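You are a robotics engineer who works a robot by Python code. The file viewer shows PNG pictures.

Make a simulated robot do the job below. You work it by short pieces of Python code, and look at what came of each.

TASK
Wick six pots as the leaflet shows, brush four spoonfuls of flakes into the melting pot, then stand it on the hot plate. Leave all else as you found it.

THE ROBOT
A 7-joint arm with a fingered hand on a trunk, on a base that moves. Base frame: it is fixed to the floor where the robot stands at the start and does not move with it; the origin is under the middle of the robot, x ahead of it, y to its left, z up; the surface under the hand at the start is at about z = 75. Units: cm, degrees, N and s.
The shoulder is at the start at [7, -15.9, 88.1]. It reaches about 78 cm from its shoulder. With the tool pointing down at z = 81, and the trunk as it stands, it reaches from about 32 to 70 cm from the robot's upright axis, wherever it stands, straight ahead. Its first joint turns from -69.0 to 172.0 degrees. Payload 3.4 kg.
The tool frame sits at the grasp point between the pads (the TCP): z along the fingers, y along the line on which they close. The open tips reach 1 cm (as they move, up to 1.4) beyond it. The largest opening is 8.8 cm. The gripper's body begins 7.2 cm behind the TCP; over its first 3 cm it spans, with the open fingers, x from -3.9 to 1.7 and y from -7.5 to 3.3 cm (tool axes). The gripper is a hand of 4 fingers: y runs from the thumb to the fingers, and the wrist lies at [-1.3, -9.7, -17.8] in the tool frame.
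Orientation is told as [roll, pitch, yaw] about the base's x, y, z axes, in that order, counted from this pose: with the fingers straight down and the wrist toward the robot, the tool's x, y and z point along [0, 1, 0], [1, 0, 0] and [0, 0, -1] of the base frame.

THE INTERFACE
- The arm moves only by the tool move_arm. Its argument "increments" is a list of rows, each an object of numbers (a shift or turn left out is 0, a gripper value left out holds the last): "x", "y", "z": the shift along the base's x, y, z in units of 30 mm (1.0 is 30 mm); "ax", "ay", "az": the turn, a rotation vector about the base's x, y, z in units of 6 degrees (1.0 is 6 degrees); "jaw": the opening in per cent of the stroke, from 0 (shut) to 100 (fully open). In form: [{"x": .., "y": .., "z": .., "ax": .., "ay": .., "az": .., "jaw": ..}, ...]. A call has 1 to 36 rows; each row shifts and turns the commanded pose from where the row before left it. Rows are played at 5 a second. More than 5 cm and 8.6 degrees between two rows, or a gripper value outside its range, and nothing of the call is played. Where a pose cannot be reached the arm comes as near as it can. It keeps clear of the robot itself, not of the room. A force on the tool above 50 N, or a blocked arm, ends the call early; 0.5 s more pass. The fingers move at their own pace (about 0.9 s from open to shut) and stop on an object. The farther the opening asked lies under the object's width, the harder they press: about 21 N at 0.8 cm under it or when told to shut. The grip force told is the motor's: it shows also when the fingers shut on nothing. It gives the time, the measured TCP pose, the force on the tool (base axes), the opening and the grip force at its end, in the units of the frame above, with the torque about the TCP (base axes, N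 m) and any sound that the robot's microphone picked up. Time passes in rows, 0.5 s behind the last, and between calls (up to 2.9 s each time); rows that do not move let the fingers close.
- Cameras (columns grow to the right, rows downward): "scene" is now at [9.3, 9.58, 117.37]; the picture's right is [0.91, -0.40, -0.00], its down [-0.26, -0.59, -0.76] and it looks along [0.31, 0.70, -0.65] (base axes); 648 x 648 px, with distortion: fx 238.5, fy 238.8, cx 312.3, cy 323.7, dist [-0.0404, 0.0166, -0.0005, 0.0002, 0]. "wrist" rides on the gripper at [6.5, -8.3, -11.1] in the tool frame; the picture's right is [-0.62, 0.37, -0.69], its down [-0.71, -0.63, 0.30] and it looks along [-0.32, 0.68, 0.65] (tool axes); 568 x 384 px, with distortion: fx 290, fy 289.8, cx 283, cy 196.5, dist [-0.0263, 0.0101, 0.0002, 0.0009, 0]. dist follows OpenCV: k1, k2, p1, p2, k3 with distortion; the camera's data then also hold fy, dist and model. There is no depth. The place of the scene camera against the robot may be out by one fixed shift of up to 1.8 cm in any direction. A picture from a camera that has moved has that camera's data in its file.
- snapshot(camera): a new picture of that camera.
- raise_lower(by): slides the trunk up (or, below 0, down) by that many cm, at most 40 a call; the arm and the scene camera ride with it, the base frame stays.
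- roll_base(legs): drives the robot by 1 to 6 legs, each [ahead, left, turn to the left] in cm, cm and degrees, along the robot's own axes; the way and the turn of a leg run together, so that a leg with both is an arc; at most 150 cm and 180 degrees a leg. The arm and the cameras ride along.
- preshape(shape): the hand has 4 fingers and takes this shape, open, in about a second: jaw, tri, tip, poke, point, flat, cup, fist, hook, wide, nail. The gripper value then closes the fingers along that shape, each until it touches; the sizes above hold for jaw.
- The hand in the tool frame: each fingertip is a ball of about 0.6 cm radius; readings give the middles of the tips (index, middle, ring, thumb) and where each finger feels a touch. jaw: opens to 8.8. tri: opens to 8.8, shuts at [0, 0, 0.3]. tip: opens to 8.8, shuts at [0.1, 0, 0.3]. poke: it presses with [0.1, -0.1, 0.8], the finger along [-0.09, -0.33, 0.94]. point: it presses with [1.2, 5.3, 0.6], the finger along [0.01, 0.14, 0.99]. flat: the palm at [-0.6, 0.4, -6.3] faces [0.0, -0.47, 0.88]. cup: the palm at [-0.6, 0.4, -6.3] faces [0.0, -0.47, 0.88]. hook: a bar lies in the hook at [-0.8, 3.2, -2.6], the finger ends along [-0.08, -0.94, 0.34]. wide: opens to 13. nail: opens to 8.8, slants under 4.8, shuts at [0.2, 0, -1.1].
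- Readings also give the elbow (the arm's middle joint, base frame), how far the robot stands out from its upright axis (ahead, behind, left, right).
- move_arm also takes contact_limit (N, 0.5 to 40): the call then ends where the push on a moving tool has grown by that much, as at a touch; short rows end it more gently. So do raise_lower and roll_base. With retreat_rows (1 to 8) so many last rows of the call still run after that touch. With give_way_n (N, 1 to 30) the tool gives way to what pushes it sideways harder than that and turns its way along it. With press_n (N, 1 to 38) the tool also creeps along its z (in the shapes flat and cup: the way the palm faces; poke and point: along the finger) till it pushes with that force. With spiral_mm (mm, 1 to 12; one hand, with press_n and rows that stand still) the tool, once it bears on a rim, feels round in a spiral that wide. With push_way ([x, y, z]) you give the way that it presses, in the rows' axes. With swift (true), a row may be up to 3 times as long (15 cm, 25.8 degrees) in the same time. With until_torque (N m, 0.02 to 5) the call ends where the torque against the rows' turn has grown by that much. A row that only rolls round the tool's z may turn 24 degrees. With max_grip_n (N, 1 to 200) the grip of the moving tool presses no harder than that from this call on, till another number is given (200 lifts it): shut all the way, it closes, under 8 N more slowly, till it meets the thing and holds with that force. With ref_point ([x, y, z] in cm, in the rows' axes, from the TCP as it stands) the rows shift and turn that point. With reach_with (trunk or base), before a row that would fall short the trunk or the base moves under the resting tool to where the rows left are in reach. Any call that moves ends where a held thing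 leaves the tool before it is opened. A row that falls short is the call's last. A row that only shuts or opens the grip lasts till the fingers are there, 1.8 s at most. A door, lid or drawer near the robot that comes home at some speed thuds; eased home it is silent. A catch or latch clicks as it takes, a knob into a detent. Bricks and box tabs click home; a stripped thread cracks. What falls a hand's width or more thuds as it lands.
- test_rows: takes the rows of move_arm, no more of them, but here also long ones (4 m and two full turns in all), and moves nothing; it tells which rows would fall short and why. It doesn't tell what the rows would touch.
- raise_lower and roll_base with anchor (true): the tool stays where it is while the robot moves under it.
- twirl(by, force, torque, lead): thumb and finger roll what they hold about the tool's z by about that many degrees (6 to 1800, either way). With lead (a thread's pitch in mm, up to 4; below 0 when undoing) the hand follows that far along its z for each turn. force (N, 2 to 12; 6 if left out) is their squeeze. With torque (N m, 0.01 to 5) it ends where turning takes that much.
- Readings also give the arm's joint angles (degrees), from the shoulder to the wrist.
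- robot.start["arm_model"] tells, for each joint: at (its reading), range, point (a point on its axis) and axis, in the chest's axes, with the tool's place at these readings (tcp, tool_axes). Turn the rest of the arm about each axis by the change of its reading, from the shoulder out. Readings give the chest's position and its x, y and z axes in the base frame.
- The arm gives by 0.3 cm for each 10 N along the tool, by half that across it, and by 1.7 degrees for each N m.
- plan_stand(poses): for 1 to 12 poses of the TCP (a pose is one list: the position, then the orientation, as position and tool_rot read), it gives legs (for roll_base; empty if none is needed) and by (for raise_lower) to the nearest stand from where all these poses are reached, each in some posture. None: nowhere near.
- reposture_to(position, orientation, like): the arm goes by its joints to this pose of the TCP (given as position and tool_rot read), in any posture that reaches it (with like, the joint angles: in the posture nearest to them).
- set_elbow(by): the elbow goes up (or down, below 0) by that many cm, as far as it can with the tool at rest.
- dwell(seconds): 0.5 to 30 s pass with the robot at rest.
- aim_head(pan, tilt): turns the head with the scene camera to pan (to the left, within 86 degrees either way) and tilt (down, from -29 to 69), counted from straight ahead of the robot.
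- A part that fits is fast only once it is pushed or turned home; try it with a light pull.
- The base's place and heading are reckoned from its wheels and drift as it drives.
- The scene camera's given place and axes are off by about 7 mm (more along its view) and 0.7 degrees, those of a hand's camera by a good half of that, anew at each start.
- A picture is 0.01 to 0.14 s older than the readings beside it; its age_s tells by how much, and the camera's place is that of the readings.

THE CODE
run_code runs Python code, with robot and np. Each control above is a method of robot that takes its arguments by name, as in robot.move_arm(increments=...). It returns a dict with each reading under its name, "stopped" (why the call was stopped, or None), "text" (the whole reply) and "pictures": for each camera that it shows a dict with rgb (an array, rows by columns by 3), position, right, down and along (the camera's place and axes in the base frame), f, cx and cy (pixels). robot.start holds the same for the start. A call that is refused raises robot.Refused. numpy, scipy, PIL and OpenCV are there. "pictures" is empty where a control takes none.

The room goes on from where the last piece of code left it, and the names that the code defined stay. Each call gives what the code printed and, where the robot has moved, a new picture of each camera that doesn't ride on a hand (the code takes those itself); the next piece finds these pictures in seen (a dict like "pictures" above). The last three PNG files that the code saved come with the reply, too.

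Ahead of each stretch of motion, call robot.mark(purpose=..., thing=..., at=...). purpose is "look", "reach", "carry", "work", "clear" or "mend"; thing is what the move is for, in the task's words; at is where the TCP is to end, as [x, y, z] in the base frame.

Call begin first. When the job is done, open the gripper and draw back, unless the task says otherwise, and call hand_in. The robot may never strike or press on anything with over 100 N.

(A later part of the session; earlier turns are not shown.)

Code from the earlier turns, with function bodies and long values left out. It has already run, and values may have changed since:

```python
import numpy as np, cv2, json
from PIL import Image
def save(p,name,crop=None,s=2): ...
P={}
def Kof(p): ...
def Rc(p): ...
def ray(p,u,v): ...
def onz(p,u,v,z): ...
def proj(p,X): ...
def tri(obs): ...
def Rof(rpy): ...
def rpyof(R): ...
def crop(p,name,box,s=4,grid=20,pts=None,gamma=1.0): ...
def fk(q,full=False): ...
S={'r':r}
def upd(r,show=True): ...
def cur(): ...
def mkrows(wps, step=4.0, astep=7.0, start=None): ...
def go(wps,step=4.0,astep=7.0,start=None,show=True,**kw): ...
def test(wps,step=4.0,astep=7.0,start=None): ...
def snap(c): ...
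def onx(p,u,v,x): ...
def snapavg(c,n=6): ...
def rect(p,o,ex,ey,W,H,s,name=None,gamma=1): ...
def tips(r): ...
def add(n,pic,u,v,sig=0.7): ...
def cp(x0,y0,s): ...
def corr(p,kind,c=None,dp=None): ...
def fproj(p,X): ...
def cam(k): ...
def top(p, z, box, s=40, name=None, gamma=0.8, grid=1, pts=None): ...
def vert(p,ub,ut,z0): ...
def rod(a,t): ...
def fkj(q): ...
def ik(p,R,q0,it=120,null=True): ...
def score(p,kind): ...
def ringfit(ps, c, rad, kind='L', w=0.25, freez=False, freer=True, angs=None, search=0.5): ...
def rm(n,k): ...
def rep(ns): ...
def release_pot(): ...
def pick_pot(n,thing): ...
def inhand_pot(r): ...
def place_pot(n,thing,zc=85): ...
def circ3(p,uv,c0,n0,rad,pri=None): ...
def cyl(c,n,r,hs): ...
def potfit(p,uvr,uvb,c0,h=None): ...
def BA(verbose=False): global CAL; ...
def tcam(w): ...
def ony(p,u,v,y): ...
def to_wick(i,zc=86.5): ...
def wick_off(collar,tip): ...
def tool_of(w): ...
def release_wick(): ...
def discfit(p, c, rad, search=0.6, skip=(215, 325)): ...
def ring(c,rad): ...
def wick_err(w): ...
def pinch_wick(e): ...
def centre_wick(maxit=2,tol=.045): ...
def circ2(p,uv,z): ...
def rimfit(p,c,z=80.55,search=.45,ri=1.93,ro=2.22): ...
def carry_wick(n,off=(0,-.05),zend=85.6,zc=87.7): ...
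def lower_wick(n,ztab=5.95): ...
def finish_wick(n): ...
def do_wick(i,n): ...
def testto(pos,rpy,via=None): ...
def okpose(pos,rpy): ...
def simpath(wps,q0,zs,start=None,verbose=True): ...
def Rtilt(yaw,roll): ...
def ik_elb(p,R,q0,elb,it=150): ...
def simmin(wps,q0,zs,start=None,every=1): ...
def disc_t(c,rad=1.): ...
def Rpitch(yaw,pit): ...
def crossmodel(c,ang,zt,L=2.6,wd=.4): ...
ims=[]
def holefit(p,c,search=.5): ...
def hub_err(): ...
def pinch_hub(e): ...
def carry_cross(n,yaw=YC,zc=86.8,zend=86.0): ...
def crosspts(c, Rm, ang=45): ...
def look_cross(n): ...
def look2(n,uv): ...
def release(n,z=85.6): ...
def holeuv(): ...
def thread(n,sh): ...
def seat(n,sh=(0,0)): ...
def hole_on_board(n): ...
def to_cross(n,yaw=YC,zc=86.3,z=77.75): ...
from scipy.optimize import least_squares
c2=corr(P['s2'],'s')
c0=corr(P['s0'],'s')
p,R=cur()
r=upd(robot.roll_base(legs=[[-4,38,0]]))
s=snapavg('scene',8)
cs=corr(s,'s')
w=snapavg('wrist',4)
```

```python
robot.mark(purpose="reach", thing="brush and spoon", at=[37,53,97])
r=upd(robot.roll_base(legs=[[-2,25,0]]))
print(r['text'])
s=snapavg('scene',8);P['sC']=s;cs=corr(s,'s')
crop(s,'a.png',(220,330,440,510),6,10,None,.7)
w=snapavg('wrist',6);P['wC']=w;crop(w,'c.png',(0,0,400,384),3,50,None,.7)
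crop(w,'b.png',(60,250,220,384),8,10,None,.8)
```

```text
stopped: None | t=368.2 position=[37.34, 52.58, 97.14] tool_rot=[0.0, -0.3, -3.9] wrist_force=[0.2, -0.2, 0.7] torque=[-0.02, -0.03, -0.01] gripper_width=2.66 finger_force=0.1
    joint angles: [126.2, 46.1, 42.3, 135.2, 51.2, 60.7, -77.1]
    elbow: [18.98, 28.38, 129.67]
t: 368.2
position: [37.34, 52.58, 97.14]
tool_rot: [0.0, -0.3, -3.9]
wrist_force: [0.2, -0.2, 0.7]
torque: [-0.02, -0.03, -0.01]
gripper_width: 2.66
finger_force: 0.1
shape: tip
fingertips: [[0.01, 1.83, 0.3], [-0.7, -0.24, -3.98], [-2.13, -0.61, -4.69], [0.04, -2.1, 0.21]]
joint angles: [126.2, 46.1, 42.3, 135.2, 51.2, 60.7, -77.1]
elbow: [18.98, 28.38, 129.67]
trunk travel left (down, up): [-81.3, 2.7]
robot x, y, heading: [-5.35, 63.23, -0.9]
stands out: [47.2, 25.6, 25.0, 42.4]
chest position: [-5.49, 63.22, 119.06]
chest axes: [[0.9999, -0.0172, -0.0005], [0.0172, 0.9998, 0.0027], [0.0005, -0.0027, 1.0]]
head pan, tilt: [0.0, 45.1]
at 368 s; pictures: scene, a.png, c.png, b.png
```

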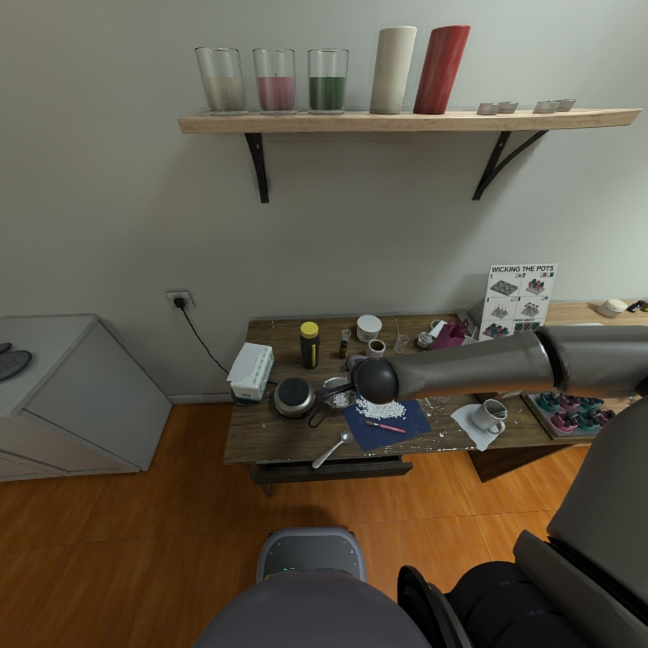

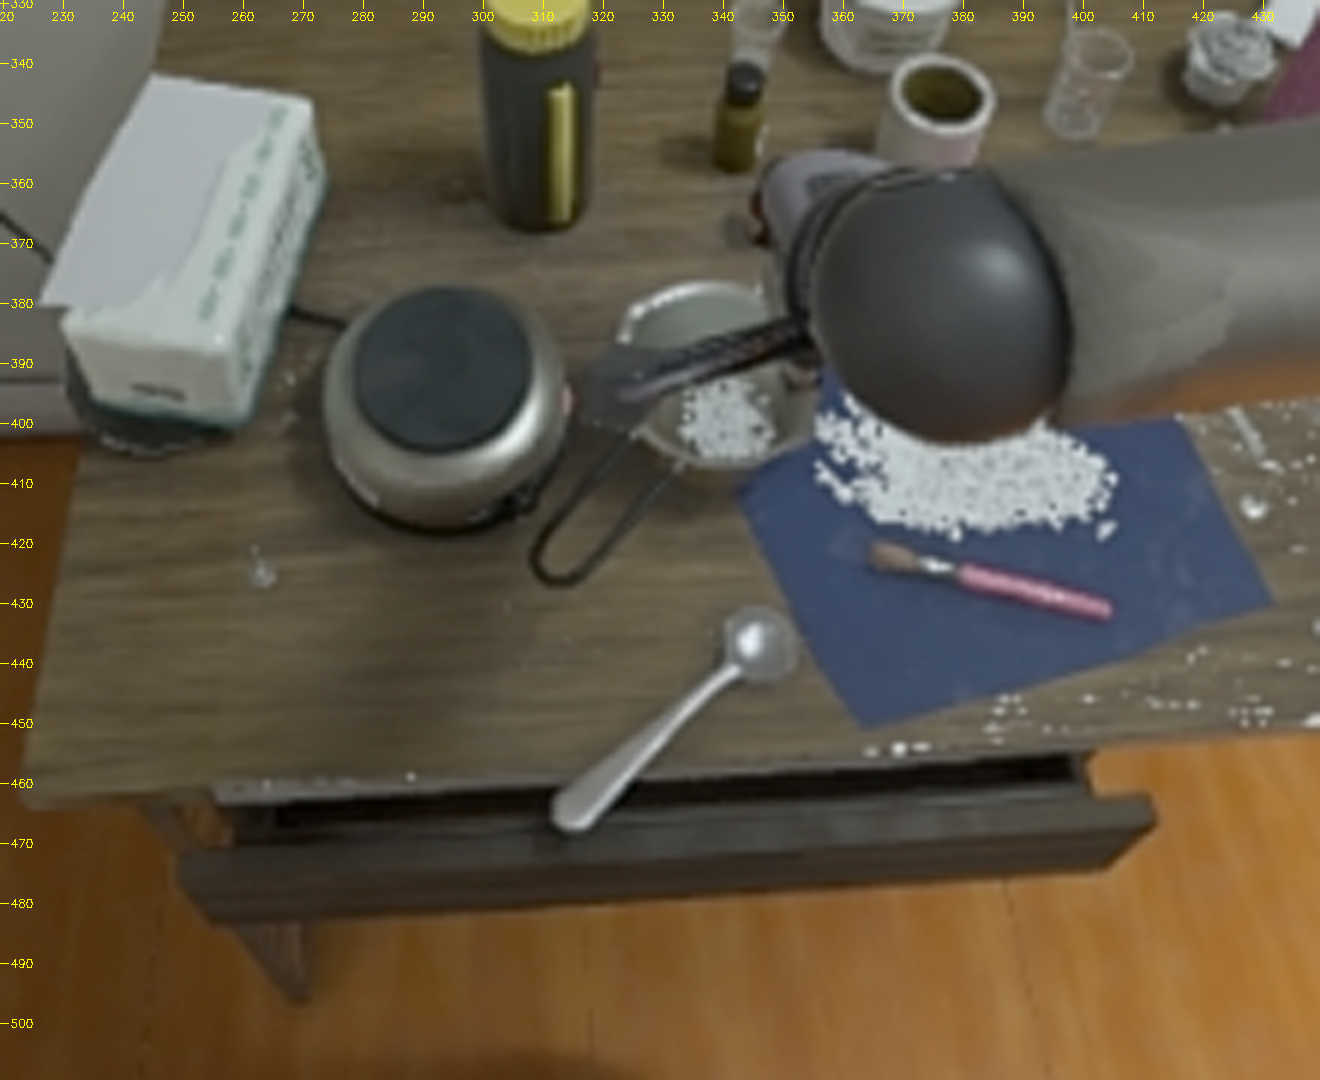

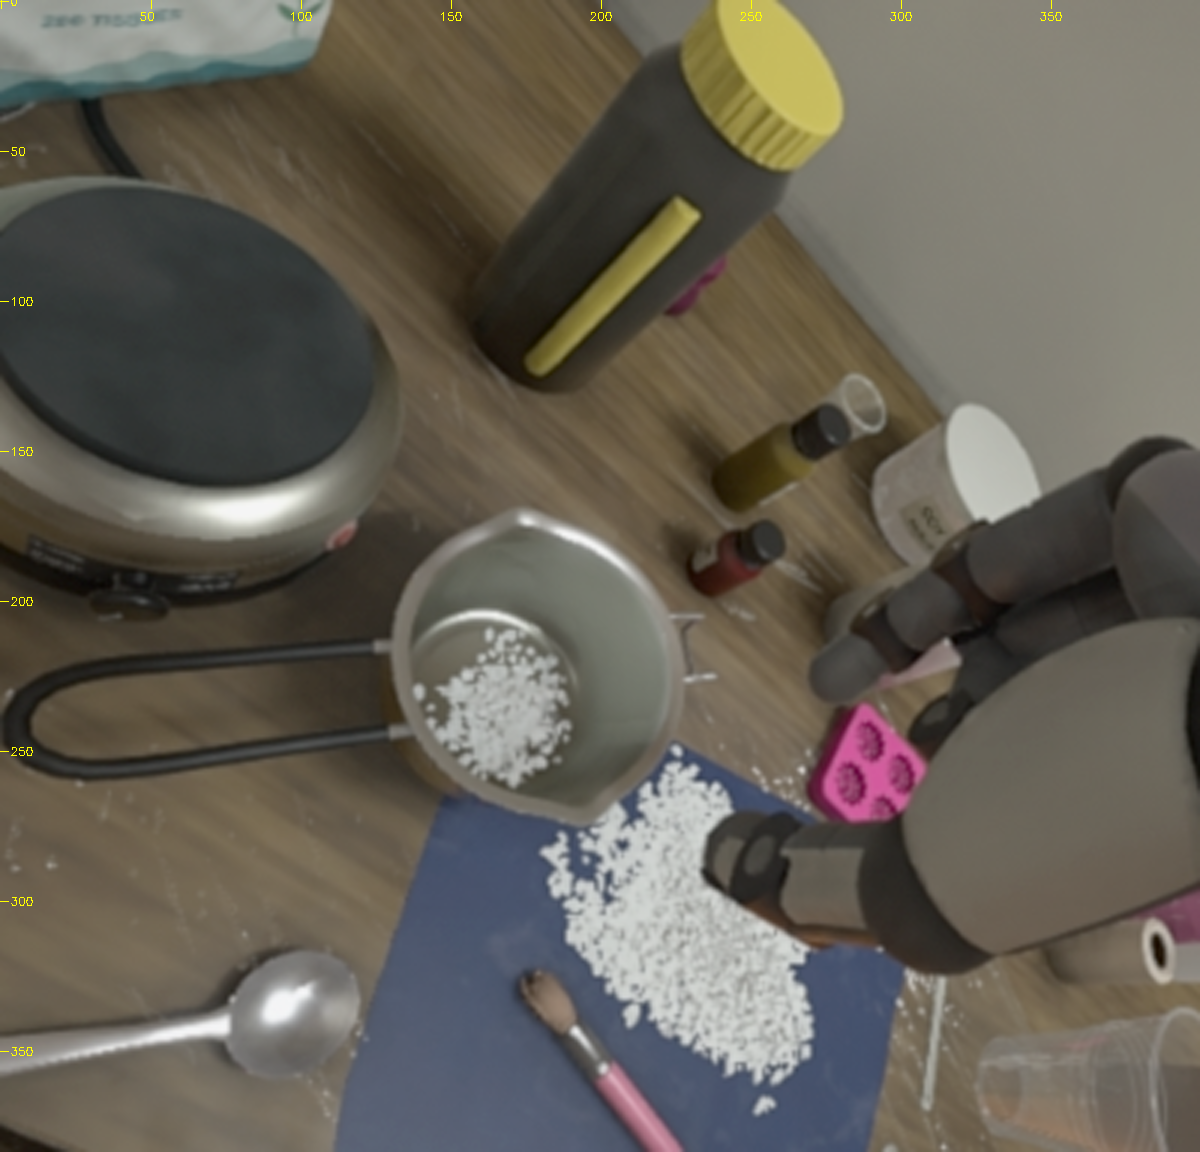

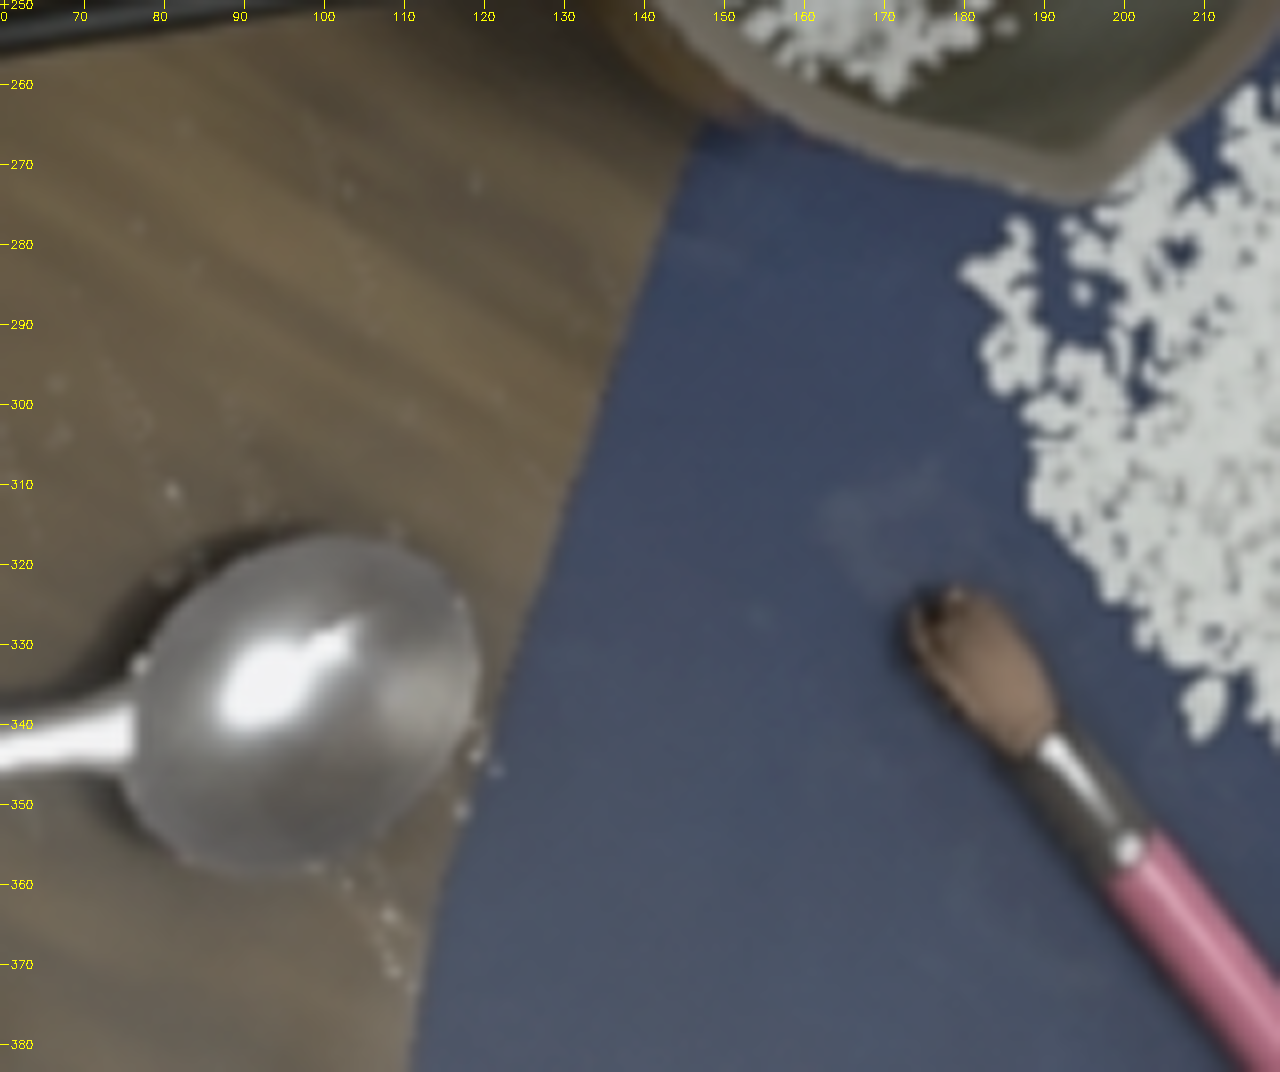

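```python
ims=[crop(P['s0'],None,(280,295,350,335),12,10,None,.7),crop(P['s2'],None,(0,385,70,425),12,10,None,.7),crop(P['sA'],None,(62,448,132,498),12,10,None,.7),crop(P['sB'],None,(210,433,280,483),12,10,None,.7),crop(P['sC'],None,(300,425,370,475),12,10,None,.7),crop(P['wC'],None,(0,300,140,384),6,10,None,.7)]
ims=[np.array(i) for i in ims]
def mosaic(ims,cols,name):
    h=max(i.shape[0] for i in ims);w=max(i.shape[1] for i in ims)
    rows=(len(ims)+cols-1)//cols
    M=np.zeros((rows*h,cols*w,3),np.uint8)
    for k,i in enumerate(ims): M[(k//cols)*h:(k//cols)*h+i.shape[0],(k%cols)*w:(k%cols)*w+i.shape[1]]=i[...,:3]
    Image.fromarray(M).save(name)
mosaic(ims,2,'a.png')
```

```text
Traceback (most recent call last):
  File "code139", line 1, in <module>
    ims=[crop(P['s0'],None,(280,295,350,335),12,10,None,.7),crop(P['s2'],None,(0,385,70,425),12,10,None,.7),crop(P['sA'],None,(62,448,132,498),12,10,None,.7),crop(P['sB'],None,(210,433,280,483),12,10,None,.7),crop(P['sC'],None,(300,425,370,475),12,10,None,.7),crop(P['wC'],None,(0,300,140,384),6,10,None,.7)]
         ~~~~^^^^^^^^^^^^^^^^^^^^^^^^^^^^^^^^^^^^^^^^^^^^^^
  File "code3", line 39, in crop
    Image.fromarray(im).save(name)
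    ~~~~~~~~~~~~~~~~~~~~~~~~^^^^^^
ValueError: unknown file extension:
at 368 s; pictures: none, as the robot has not moved
```

```python
def crp(p,box,s,grid=10,pts=None,g=.7):
    import os
    crop(p,'/tmp/_t.jpg',box,s,grid,pts,g);return np.array(Image.open('/tmp/_t.jpg'))
def mosaic(ims,cols,name):
    h=max(i.shape[0] for i in ims);w=max(i.shape[1] for i in ims)
    rows=(len(ims)+cols-1)//cols
    M=np.zeros((rows*h,cols*w,3),np.uint8)
    for k,i in enumerate(ims): M[(k//cols)*h:(k//cols)*h+i.shape[0],(k%cols)*w:(k%cols)*w+i.shape[1]]=i[...,:3]
    Image.fromarray(M).save(name)
ims=[crp(P['s0'],(280,290,350,340),11),crp(P['s2'],(0,380,70,430),11),crp(P['sA'],(62,448,132,498),11),crp(P['sB'],(210,433,280,483),11),crp(P['sC'],(300,425,370,475),11),crp(P['wC'],(0,293,128,384),6)]
mosaic(ims,2,'a.png')
```

```text
at 368 s; pictures: a.png
```

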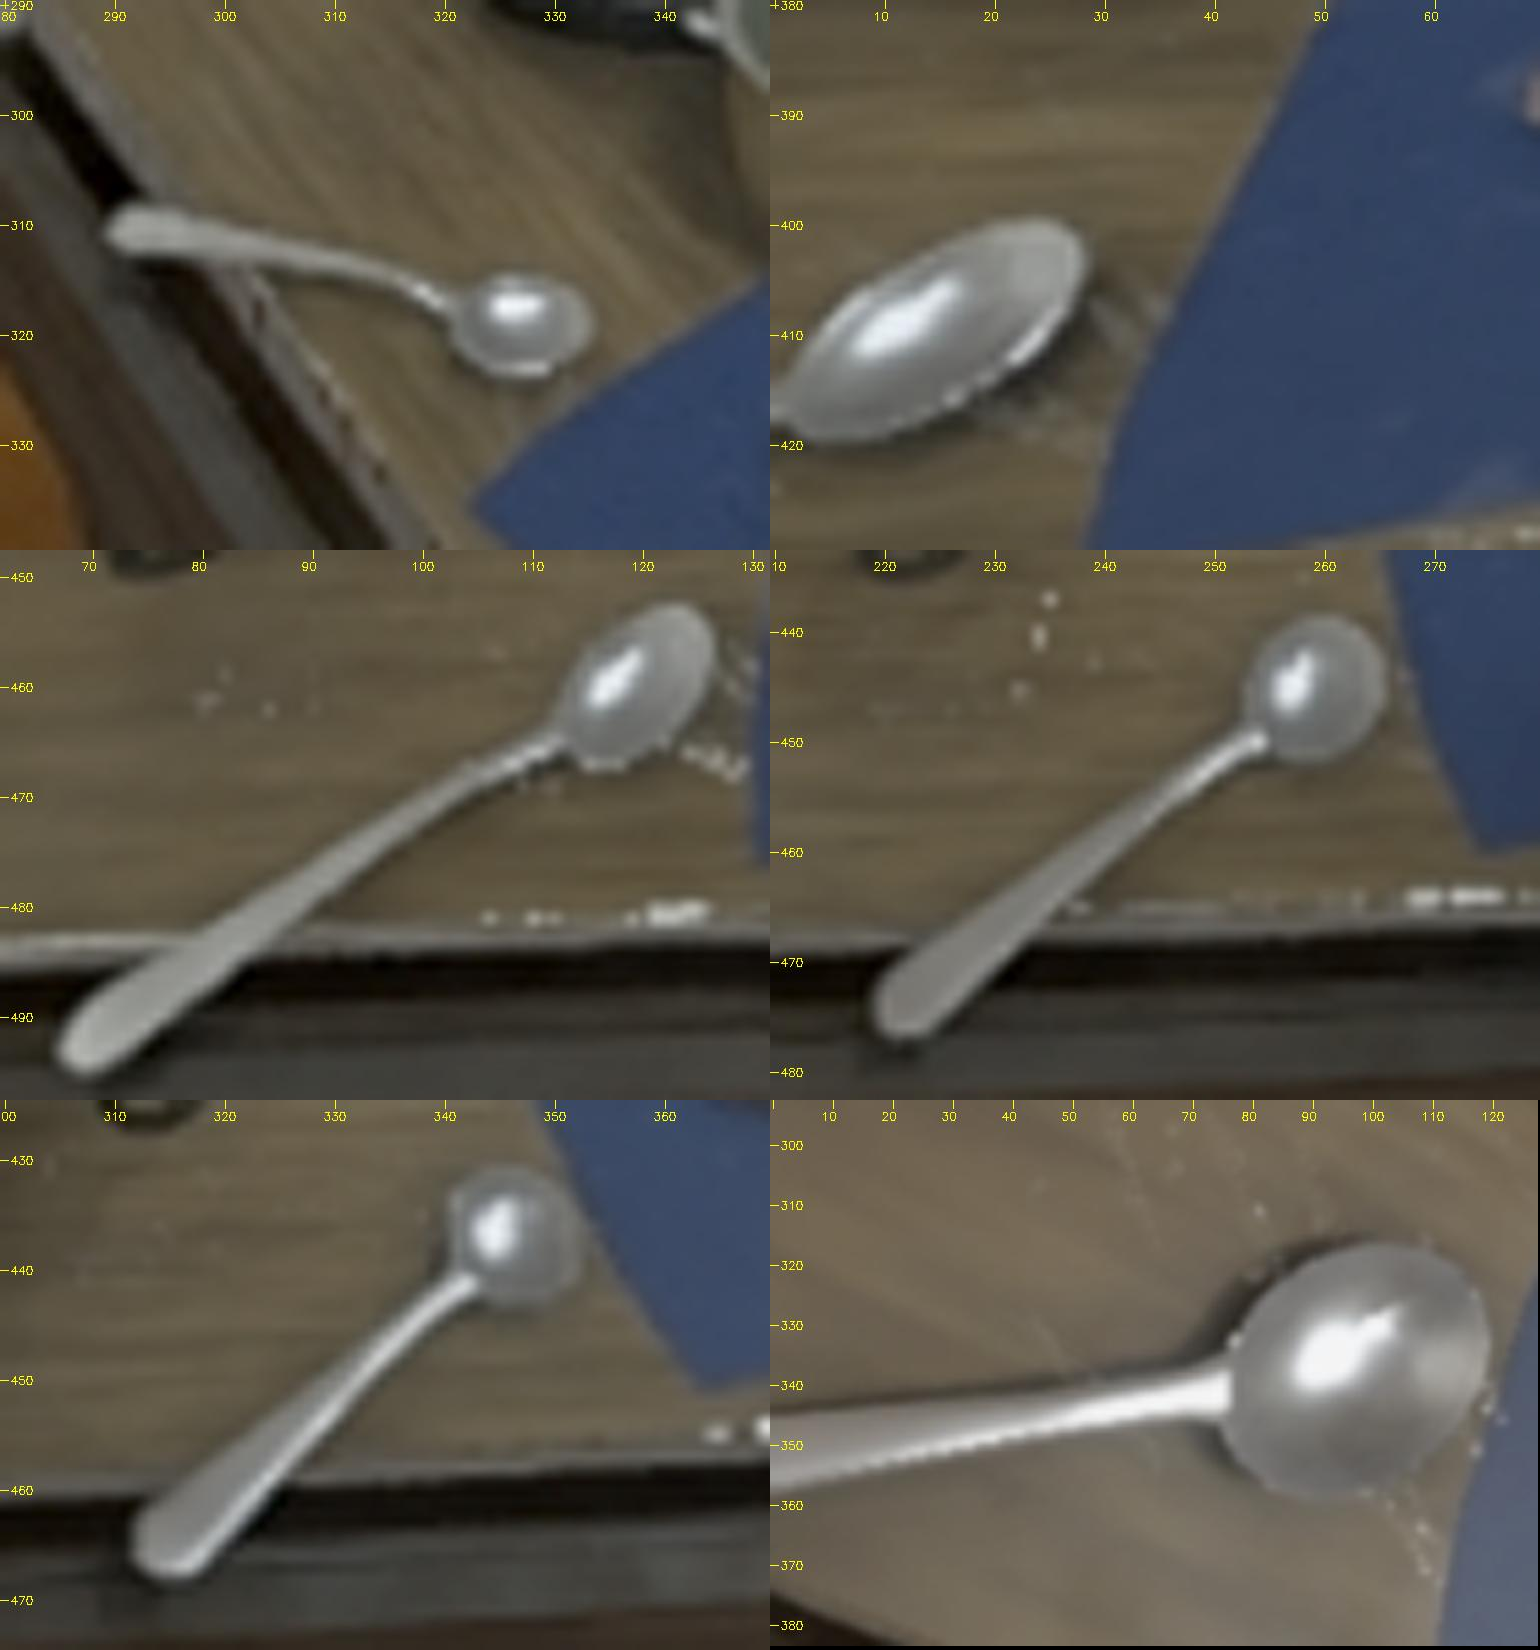

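```python
CM={k:corr(P[k],'s') for k in ['s0','s2','sA','sB','sC']};CM['wC']=corr(P['wC'],'w');CM['wB']=corr(P['wB'],'w')
def bluemask(im):
    im=im.astype(float);return (im[...,2]-im[...,0]>12)&(im[...,2]>im[...,1])&(im[...,2]<150)
T={}
for k,c in CM.items():
    T[k]=top(c,75.05,(22,58,20,66),16,None,.8,grid=5)
mosaic([T[k] for k in ['s0','s2','sA','sB','sC','wC']],2,'a.png')
```

```text
at 368 s; pictures: a.png
```

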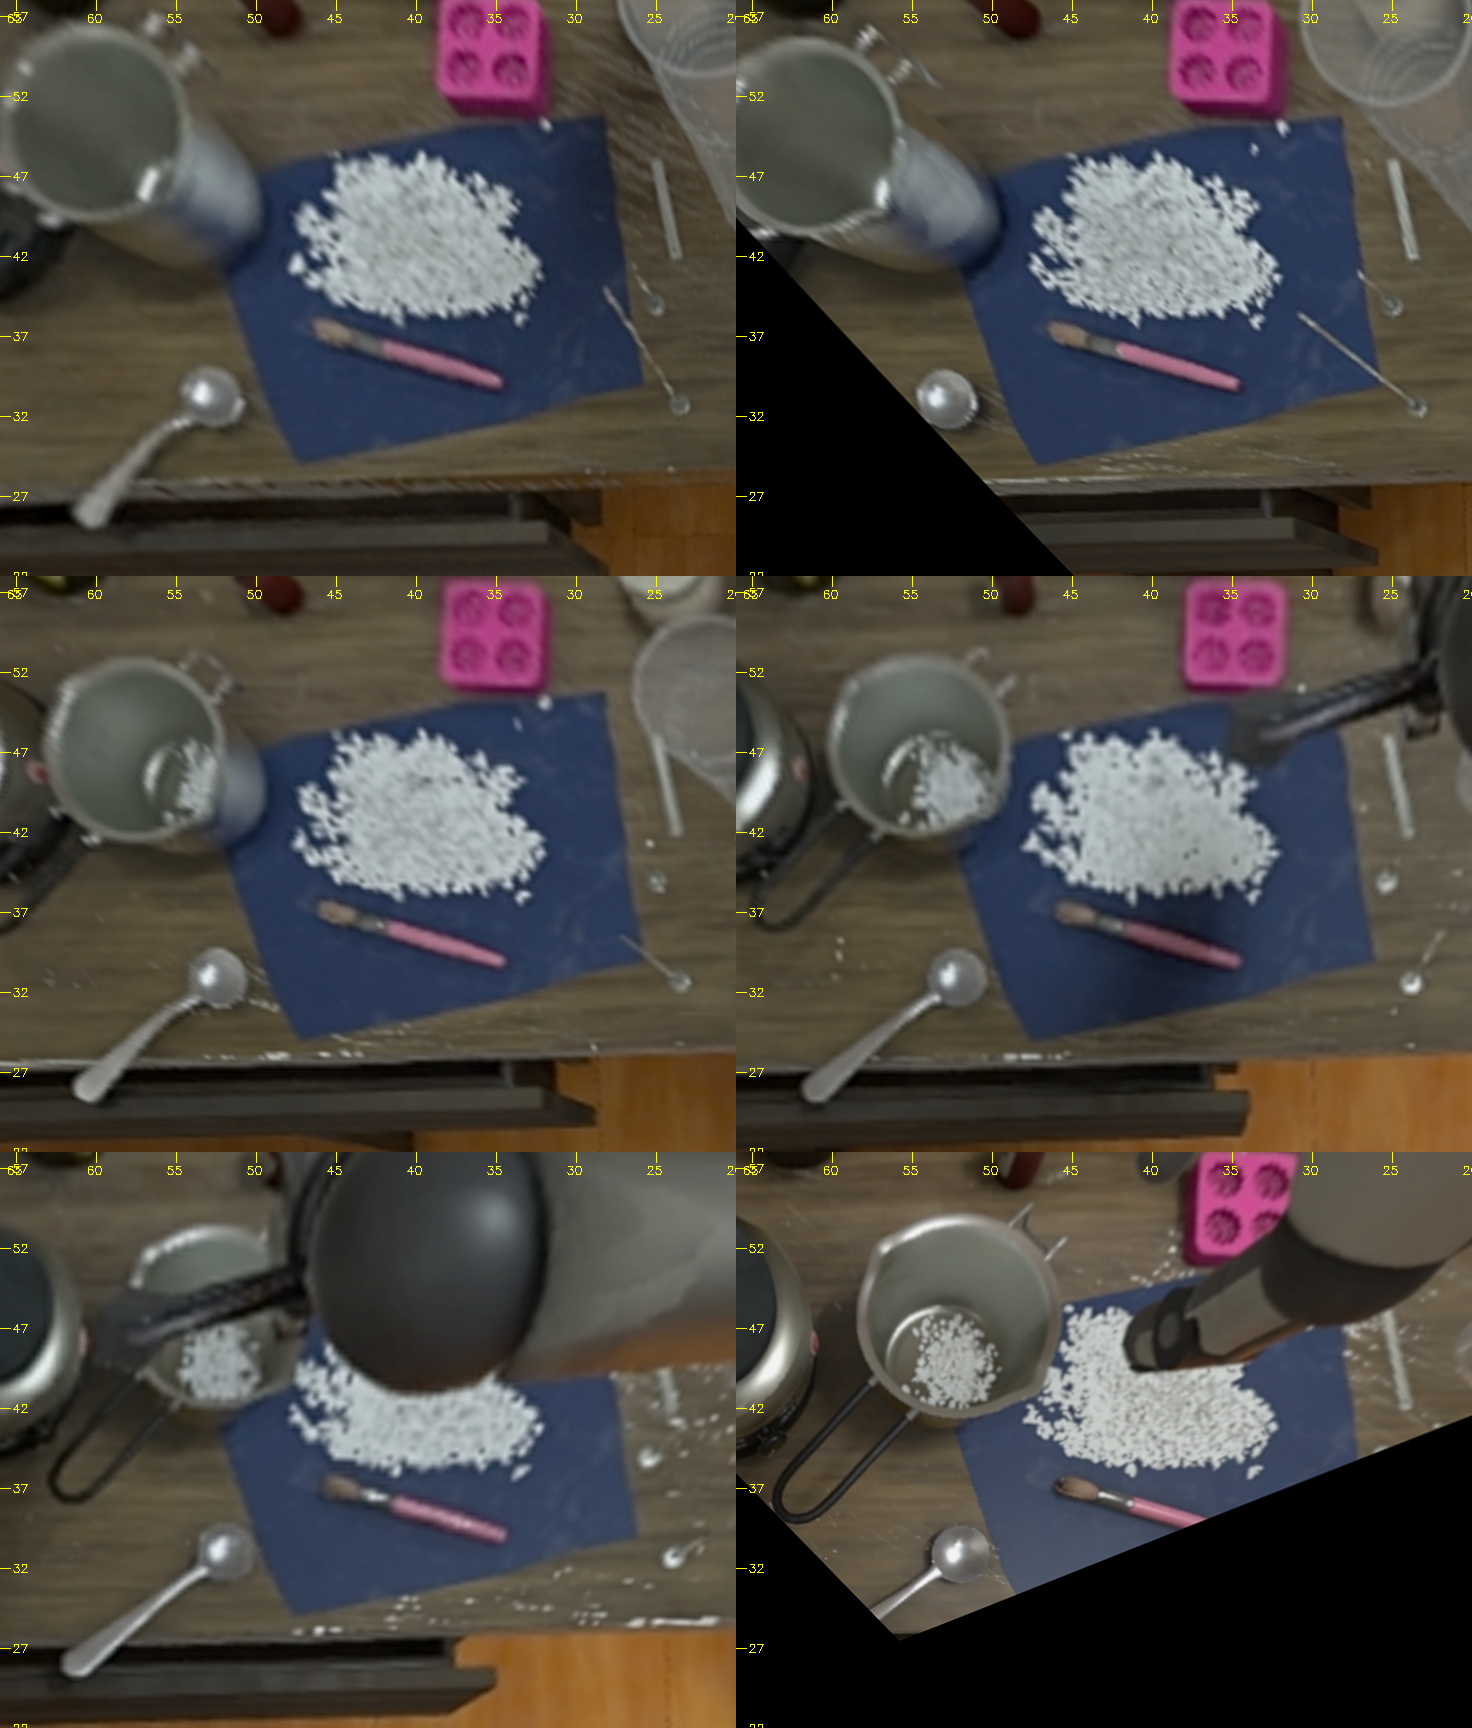

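```python
a=top(CM['wC'],75.2,(36,50,30,49),55,None,1.3,grid=2)
b=top(CM['wB'],75.2,(36,50,30,49),55,None,1.3,grid=2)
mosaic([a,b],1,'a.png')
crop(P['wC'],'b.png',(130,200,290,380),7,10,None,1.4)
```

```text
at 368 s; pictures: a.png, b.png
```

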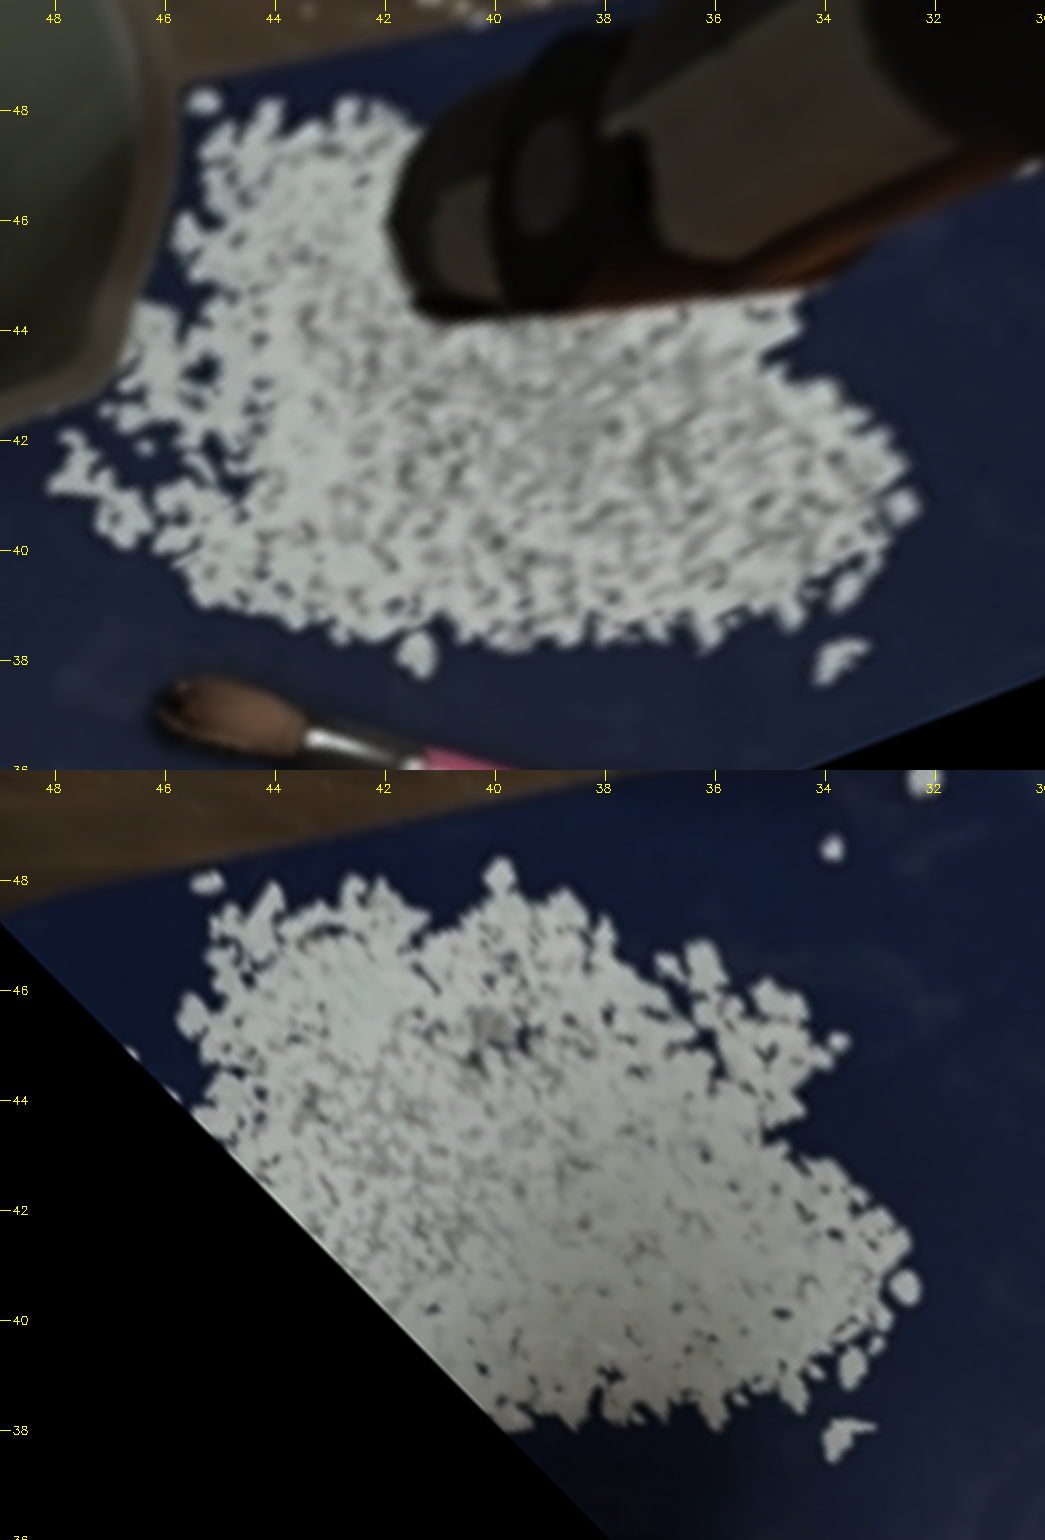

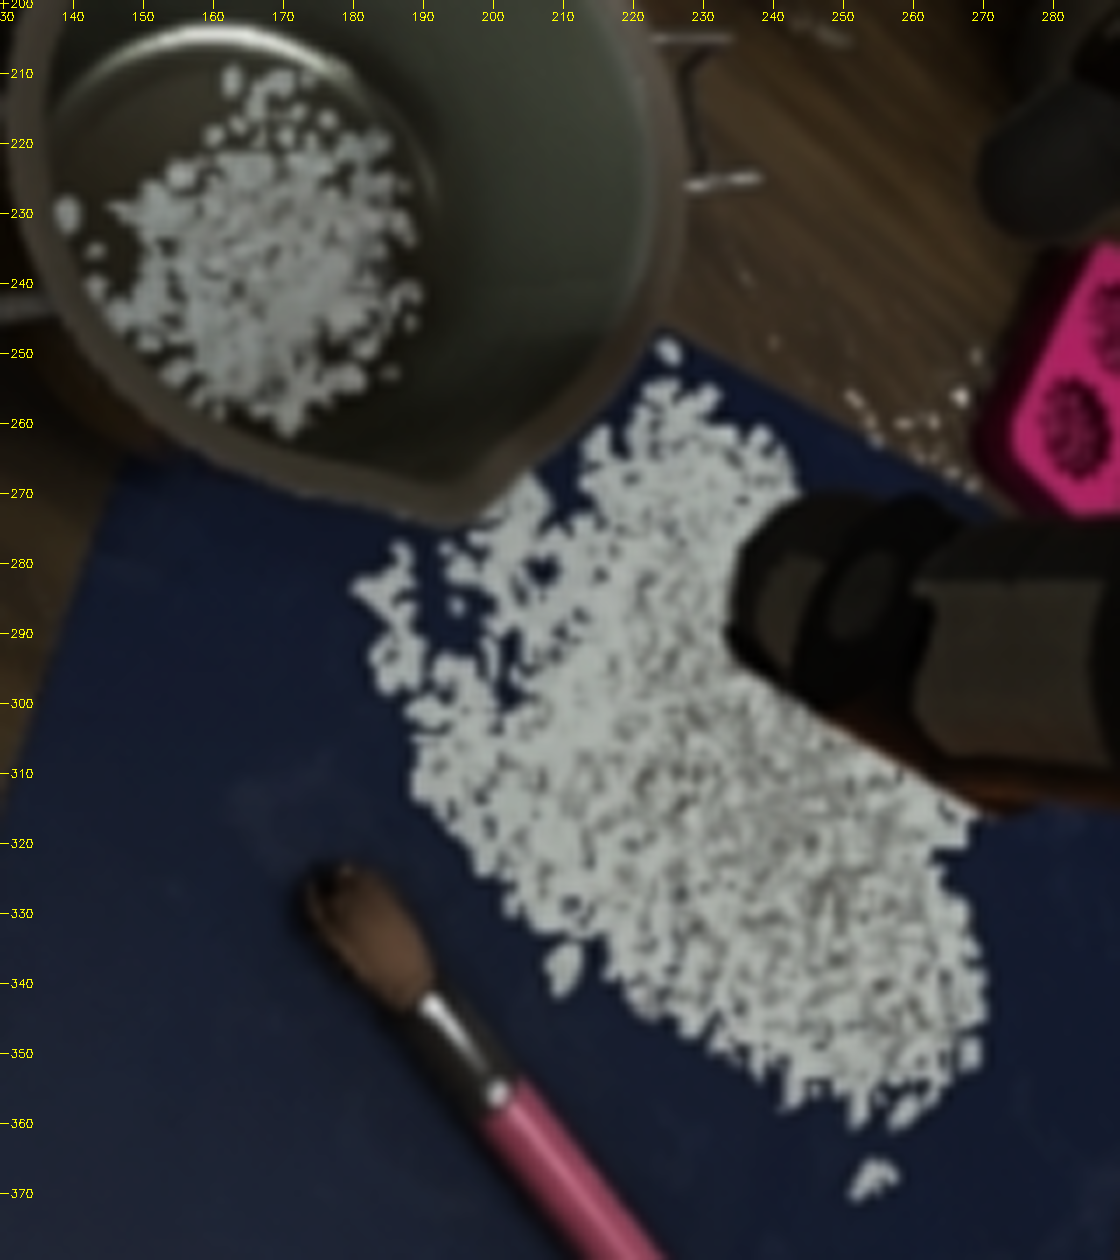

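```python
def gray(c,z,box,s=20):
    return top(c,z,box,s,None,1.0,grid=0).astype(np.float32).mean(2)
box=(36,50,30,49)
def hp(a): return cv2.GaussianBlur(a,(0,0),1.5)-cv2.GaussianBlur(a,(0,0),7)
# registration at the pile's near edge
for ka,kb in [('wB','wC'),('s2','wC'),('s2','wB')]:
    A=gray(CM[ka],75.2,(36.5,40,32,38));B=gray(CM[kb],75.2,(36.5,40,32,38))
    (dx,dy),rsp=cv2.phaseCorrelate(hp(A),hp(B));print(ka,kb,'shift y',-dx/20,'x',-dy/20,rsp)
    M=np.float32([[1,0,dx],[0,1,dy]])
    zs=np.arange(75.0,77.6,.1);sc=[]
    for z in zs:
        A=hp(gray(CM[ka],z,box));B=hp(gray(CM[kb],z,box));A=cv2.warpAffine(A,M,A.shape[::-1])
        f=lambda x:cv2.GaussianBlur(x,(0,0),16)
        sc.append(f(A*B)/np.sqrt(f(A*A)*f(B*B)+1e-6))
    sc=np.array(sc);zi=zs[sc.argmax(0)];mx=sc.max(0)
    for x in [46,45,44,43,42,41,40,39]:
        print(x,' '.join('%4.1f(%.1f)'%(zi[int((50-x)*20),int((49-y)*20)]-75,mx[int((50-x)*20),int((49-y)*20)]) for y in [45,43.5,42,40.5,39,37.5,36,34.5]))
```

```text
wB wC shift y 0.03841104587078661 x 0.16166107918530379 0.48738166303546343
46  0.1(0.9)  0.1(0.7)  0.2(0.3)  2.1(0.2)  1.5(0.1)  1.6(0.1)  1.4(0.1)  0.0(0.0)
45  0.1(0.7)  0.2(0.6)  0.0(0.1)  2.2(0.1)  2.5(0.1)  1.4(0.1)  0.3(0.1)  0.2(0.3)
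44  0.2(0.5)  0.2(0.5)  0.1(0.0)  2.3(0.0)  0.3(0.1)  0.3(0.2)  0.2(0.4)  0.2(0.7)
43  0.2(0.3)  0.2(0.3)  0.1(0.2)  0.3(0.1)  0.2(0.2)  0.3(0.3)  0.2(0.6)  0.2(0.9)
42  0.3(0.1)  1.8(0.1)  0.2(0.2)  0.3(0.3)  0.2(0.3)  0.2(0.3)  0.2(0.4)  0.2(0.8)
41  1.8(0.0)  2.0(0.1)  0.1(0.1)  0.2(0.2)  0.3(0.2)  0.3(0.4)  0.2(0.3)  0.2(0.7)
40  2.0(0.0)  2.2(0.1)  0.0(0.2)  0.0(0.3)  0.2(0.4)  0.2(0.6)  0.2(0.7)  0.1(0.8)
39  2.4(0.0)  0.1(0.0)  0.0(0.1)  0.0(0.4)  0.1(0.7)  0.1(0.8)  0.1(0.9)  0.1(0.9)
s2 wC shift y 0.006998325424187613 x 0.102872765167848 0.08865623904599083
46  0.0(0.6)  0.0(0.4)  1.4(0.2)  2.1(0.2)  2.0(0.2)  1.1(0.2)  1.1(0.2)  2.3(0.3)
45  0.0(0.6)  0.0(0.4)  0.0(0.2)  0.8(0.0)  0.9(0.2)  1.2(0.2)  1.1(0.2)  2.4(0.3)
44  0.0(0.6)  0.0(0.4)  0.0(0.3)  1.6(0.2)  0.8(0.3)  1.2(0.3)  1.1(0.2)  0.0(0.6)
43  0.0(0.5)  0.0(0.3)  0.8(0.2)  0.8(0.2)  0.8(0.3)  1.2(0.3)  0.0(0.3)  0.0(0.6)
42  0.0(0.4)  0.6(0.2)  0.8(0.2)  0.7(0.2)  0.0(0.2)  0.7(0.3)  0.5(0.1)  0.0(0.5)
41  0.0(0.4)  0.0(0.2)  0.8(0.2)  0.0(0.3)  0.0(0.3)  0.6(0.2)  0.4(0.2)  0.0(0.3)
40  0.0(0.5)  0.0(0.5)  0.0(0.4)  0.0(0.4)  0.0(0.4)  0.0(0.4)  0.0(0.5)  0.0(0.6)
39  0.0(0.6)  0.0(0.6)  0.0(0.5)  0.0(0.5)  0.0(0.6)  0.0(0.5)  0.0(0.7)  0.0(0.7)
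s2 wB shift y 0.06680008415916312 x -0.09390842063118754 0.046423632789541175
46  0.0(0.6)  0.0(0.4)  0.0(0.4)  0.0(0.4)  0.0(0.5)  0.0(0.5)  0.0(0.6)  0.0(0.6)
45  0.0(0.5)  0.0(0.4)  0.0(0.2)  0.0(0.3)  0.0(0.5)  0.0(0.6)  0.0(0.6)  0.0(0.6)
44  0.0(0.4)  0.0(0.3)  2.3(0.2)  0.0(0.2)  0.0(0.4)  0.0(0.6)  0.0(0.6)  0.0(0.6)
43  0.0(0.2)  2.0(0.1)  2.2(0.2)  0.5(0.2)  0.7(0.1)  0.0(0.4)  0.0(0.6)  0.0(0.6)
42  1.6(-0.1)  1.7(-0.0)  1.5(0.1)  0.6(0.2)  0.8(0.2)  0.0(0.4)  0.0(0.5)  0.0(0.6)
41  1.1(-0.1)  1.5(0.1)  1.8(0.3)  2.2(0.3)  0.0(0.2)  0.1(0.4)  0.0(0.5)  0.0(0.5)
40  1.2(-0.0)  1.6(0.1)  1.9(0.4)  0.0(0.3)  0.0(0.4)  0.0(0.5)  0.0(0.6)  0.0(0.6)
39  1.3(0.0)  1.8(0.1)  2.1(0.2)  0.0(0.5)  0.0(0.6)  0.0(0.6)  0.0(0.7)  0.0(0.7)
at 368 s; pictures: none, as the robot has not moved
```

```python
def shiftcam(c,d):
    q=dict(c);q['position']=np.array(c['position'])+np.array([d[0],d[1],0]);return q
# register on the pile/mat texture at z=75.2
bx=(30,42,32,50)
ref=gray(CM['wC'],75.15,(36.5,43,32,51.5))
CR2={'wC':CM['wC']}
for k in ['s0','s2','sA','sB','sC']:
    A=gray(CM[k],75.15,(38,42.5,31,48.5));B=cv2.GaussianBlur(gray(CM['wC'],75.15,(38,42.5,31,48.5)),(0,0),3)
    A=gray(CM[k],75.15,(37,43.5,30,49.5))
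    res=cv2.matchTemplate(A,B,cv2.TM_CCOEFF_NORMED);_,mv,_,ml=cv2.minMaxLoc(res)
    d=np.array([(ml[1]-20)/20,(ml[0]-20)/20]);print(k,d,mv)
    CR2[k]=shiftcam(CM[k],d)
OUT={'wC':[(102.0,316.3),(113.3,320.1),(119.5,333.3),(114.5,347.6),(103.3,356.4),(90.8,359.1),(79.5,355.1),(74.8,346.4),(77,333.3),(84.5,322.6),(93.3,317.6)],
's2':[(24.05,399.3),(28.1,403.6),(24.05,410.9),(15.9,416.3),(5.9,419.5),(1.3,418.1),(3.1,410),(8.6,404.5),(16.8,400.6)],
's0':[(326.8,314.3),(333.4,319),(326.8,323.9),(320.4,319.5),(322.2,315.9),(331.5,315.9),(331.3,322.4),(322.2,322.4)],
'sA':[(123.3,452.3),(126.6,456.1),(123.3,463.4),(116.5,467.5),(112.7,464.3),(115.1,457.5)],
'sC':[(345.9,430.2),(352.5,437.2),(347.2,443.1),(340.1,435.9)]}
def res(x):
    c=x[:3];n=np.array([x[3],x[4],1]);n/=np.linalg.norm(n);out=[]
    u=np.array([.64,-.77,0]);u=u-n*(u@n);u/=np.linalg.norm(u);v=np.cross(n,u)
    for k,L in OUT.items():
        for uv in L:
            o,d=ray(CR2[k],*uv);X=o+d*((c-o)@n)/(d@n)-c
            out.append((np.hypot(X@u/x[5],X@v/x[6])-1)*1.8*(2 if k=='wC' else 1))
    return out
f=least_squares(res,[33,52,75.8,0,0,1.8,1.8]);print(f.x,np.std(f.fun))
print('neck',tri([(CR2['wC'],76,341.5),(CR2['s0'],320.3,317.3),(CR2['sA'],112.6,465),(CR2['sB'],254.3,449.7),(CR2['sC'],342.5,440.6),(CR2['s2'],1,417.3)]))
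print('end',tri([(CR2['s0'],289.2,310.3),(CR2['sA'],67.8,494.3),(CR2['sB'],220,476.2),(CR2['sC'],313.3,467.2)]))
```

```text
s0 [0.05 0.25] 0.9373607039451599
s2 [0.15 0.4 ] 0.9261893630027771
sA [0.15 0.35] 0.9483299255371094
sB [0.1 0.1] 0.9258196353912354
sC [0.1 0.1] 0.9669902324676514
[32.82 52.14 75.88 -0.09 -0.03  1.76  1.78] 0.08315545433440706
neck (array([31.65, 53.38, 75.78]), [array([-0.9,  2. ]), array([0.7, 0.3]), array([-0.2, -0.1]), array([-0.3, -0.3]), array([-0.1,  0.8]), array([ 0.2, -0.9])])
end (array([25.56, 61.81, 74.38]), [array([ 0.4, -0.1]), array([-0.1,  0. ]), array([-0.1, -0.1]), array([0. , 0.5])])
at 368 s; pictures: none, as the robot has not moved
```

```python
ims=[crp(P['s0'],(310,255,400,335),8),crp(P['s2'],(0,310,135,412),6),crp(P['sB'],(185,375,285,445),8),crp(P['sC'],(265,370,365,440),8)]
mosaic(ims,2,'a.png')
crop(P['wC'],'b.png',(0,50,250,290),5,10,None,.7)
a=top(CR2['wC'],75.55,(32,40,32,48),60,None,.8,grid=1);b=top(CR2['sC'],75.55,(32,40,32,48),60,None,.8,grid=1);c=top(CR2['s2'],75.55,(32,40,32,48),60,None,.8,grid=1)
mosaic([a,b,c],1,'c.png')
```

```text
at 368 s; pictures: a.png, b.png, c.png
```

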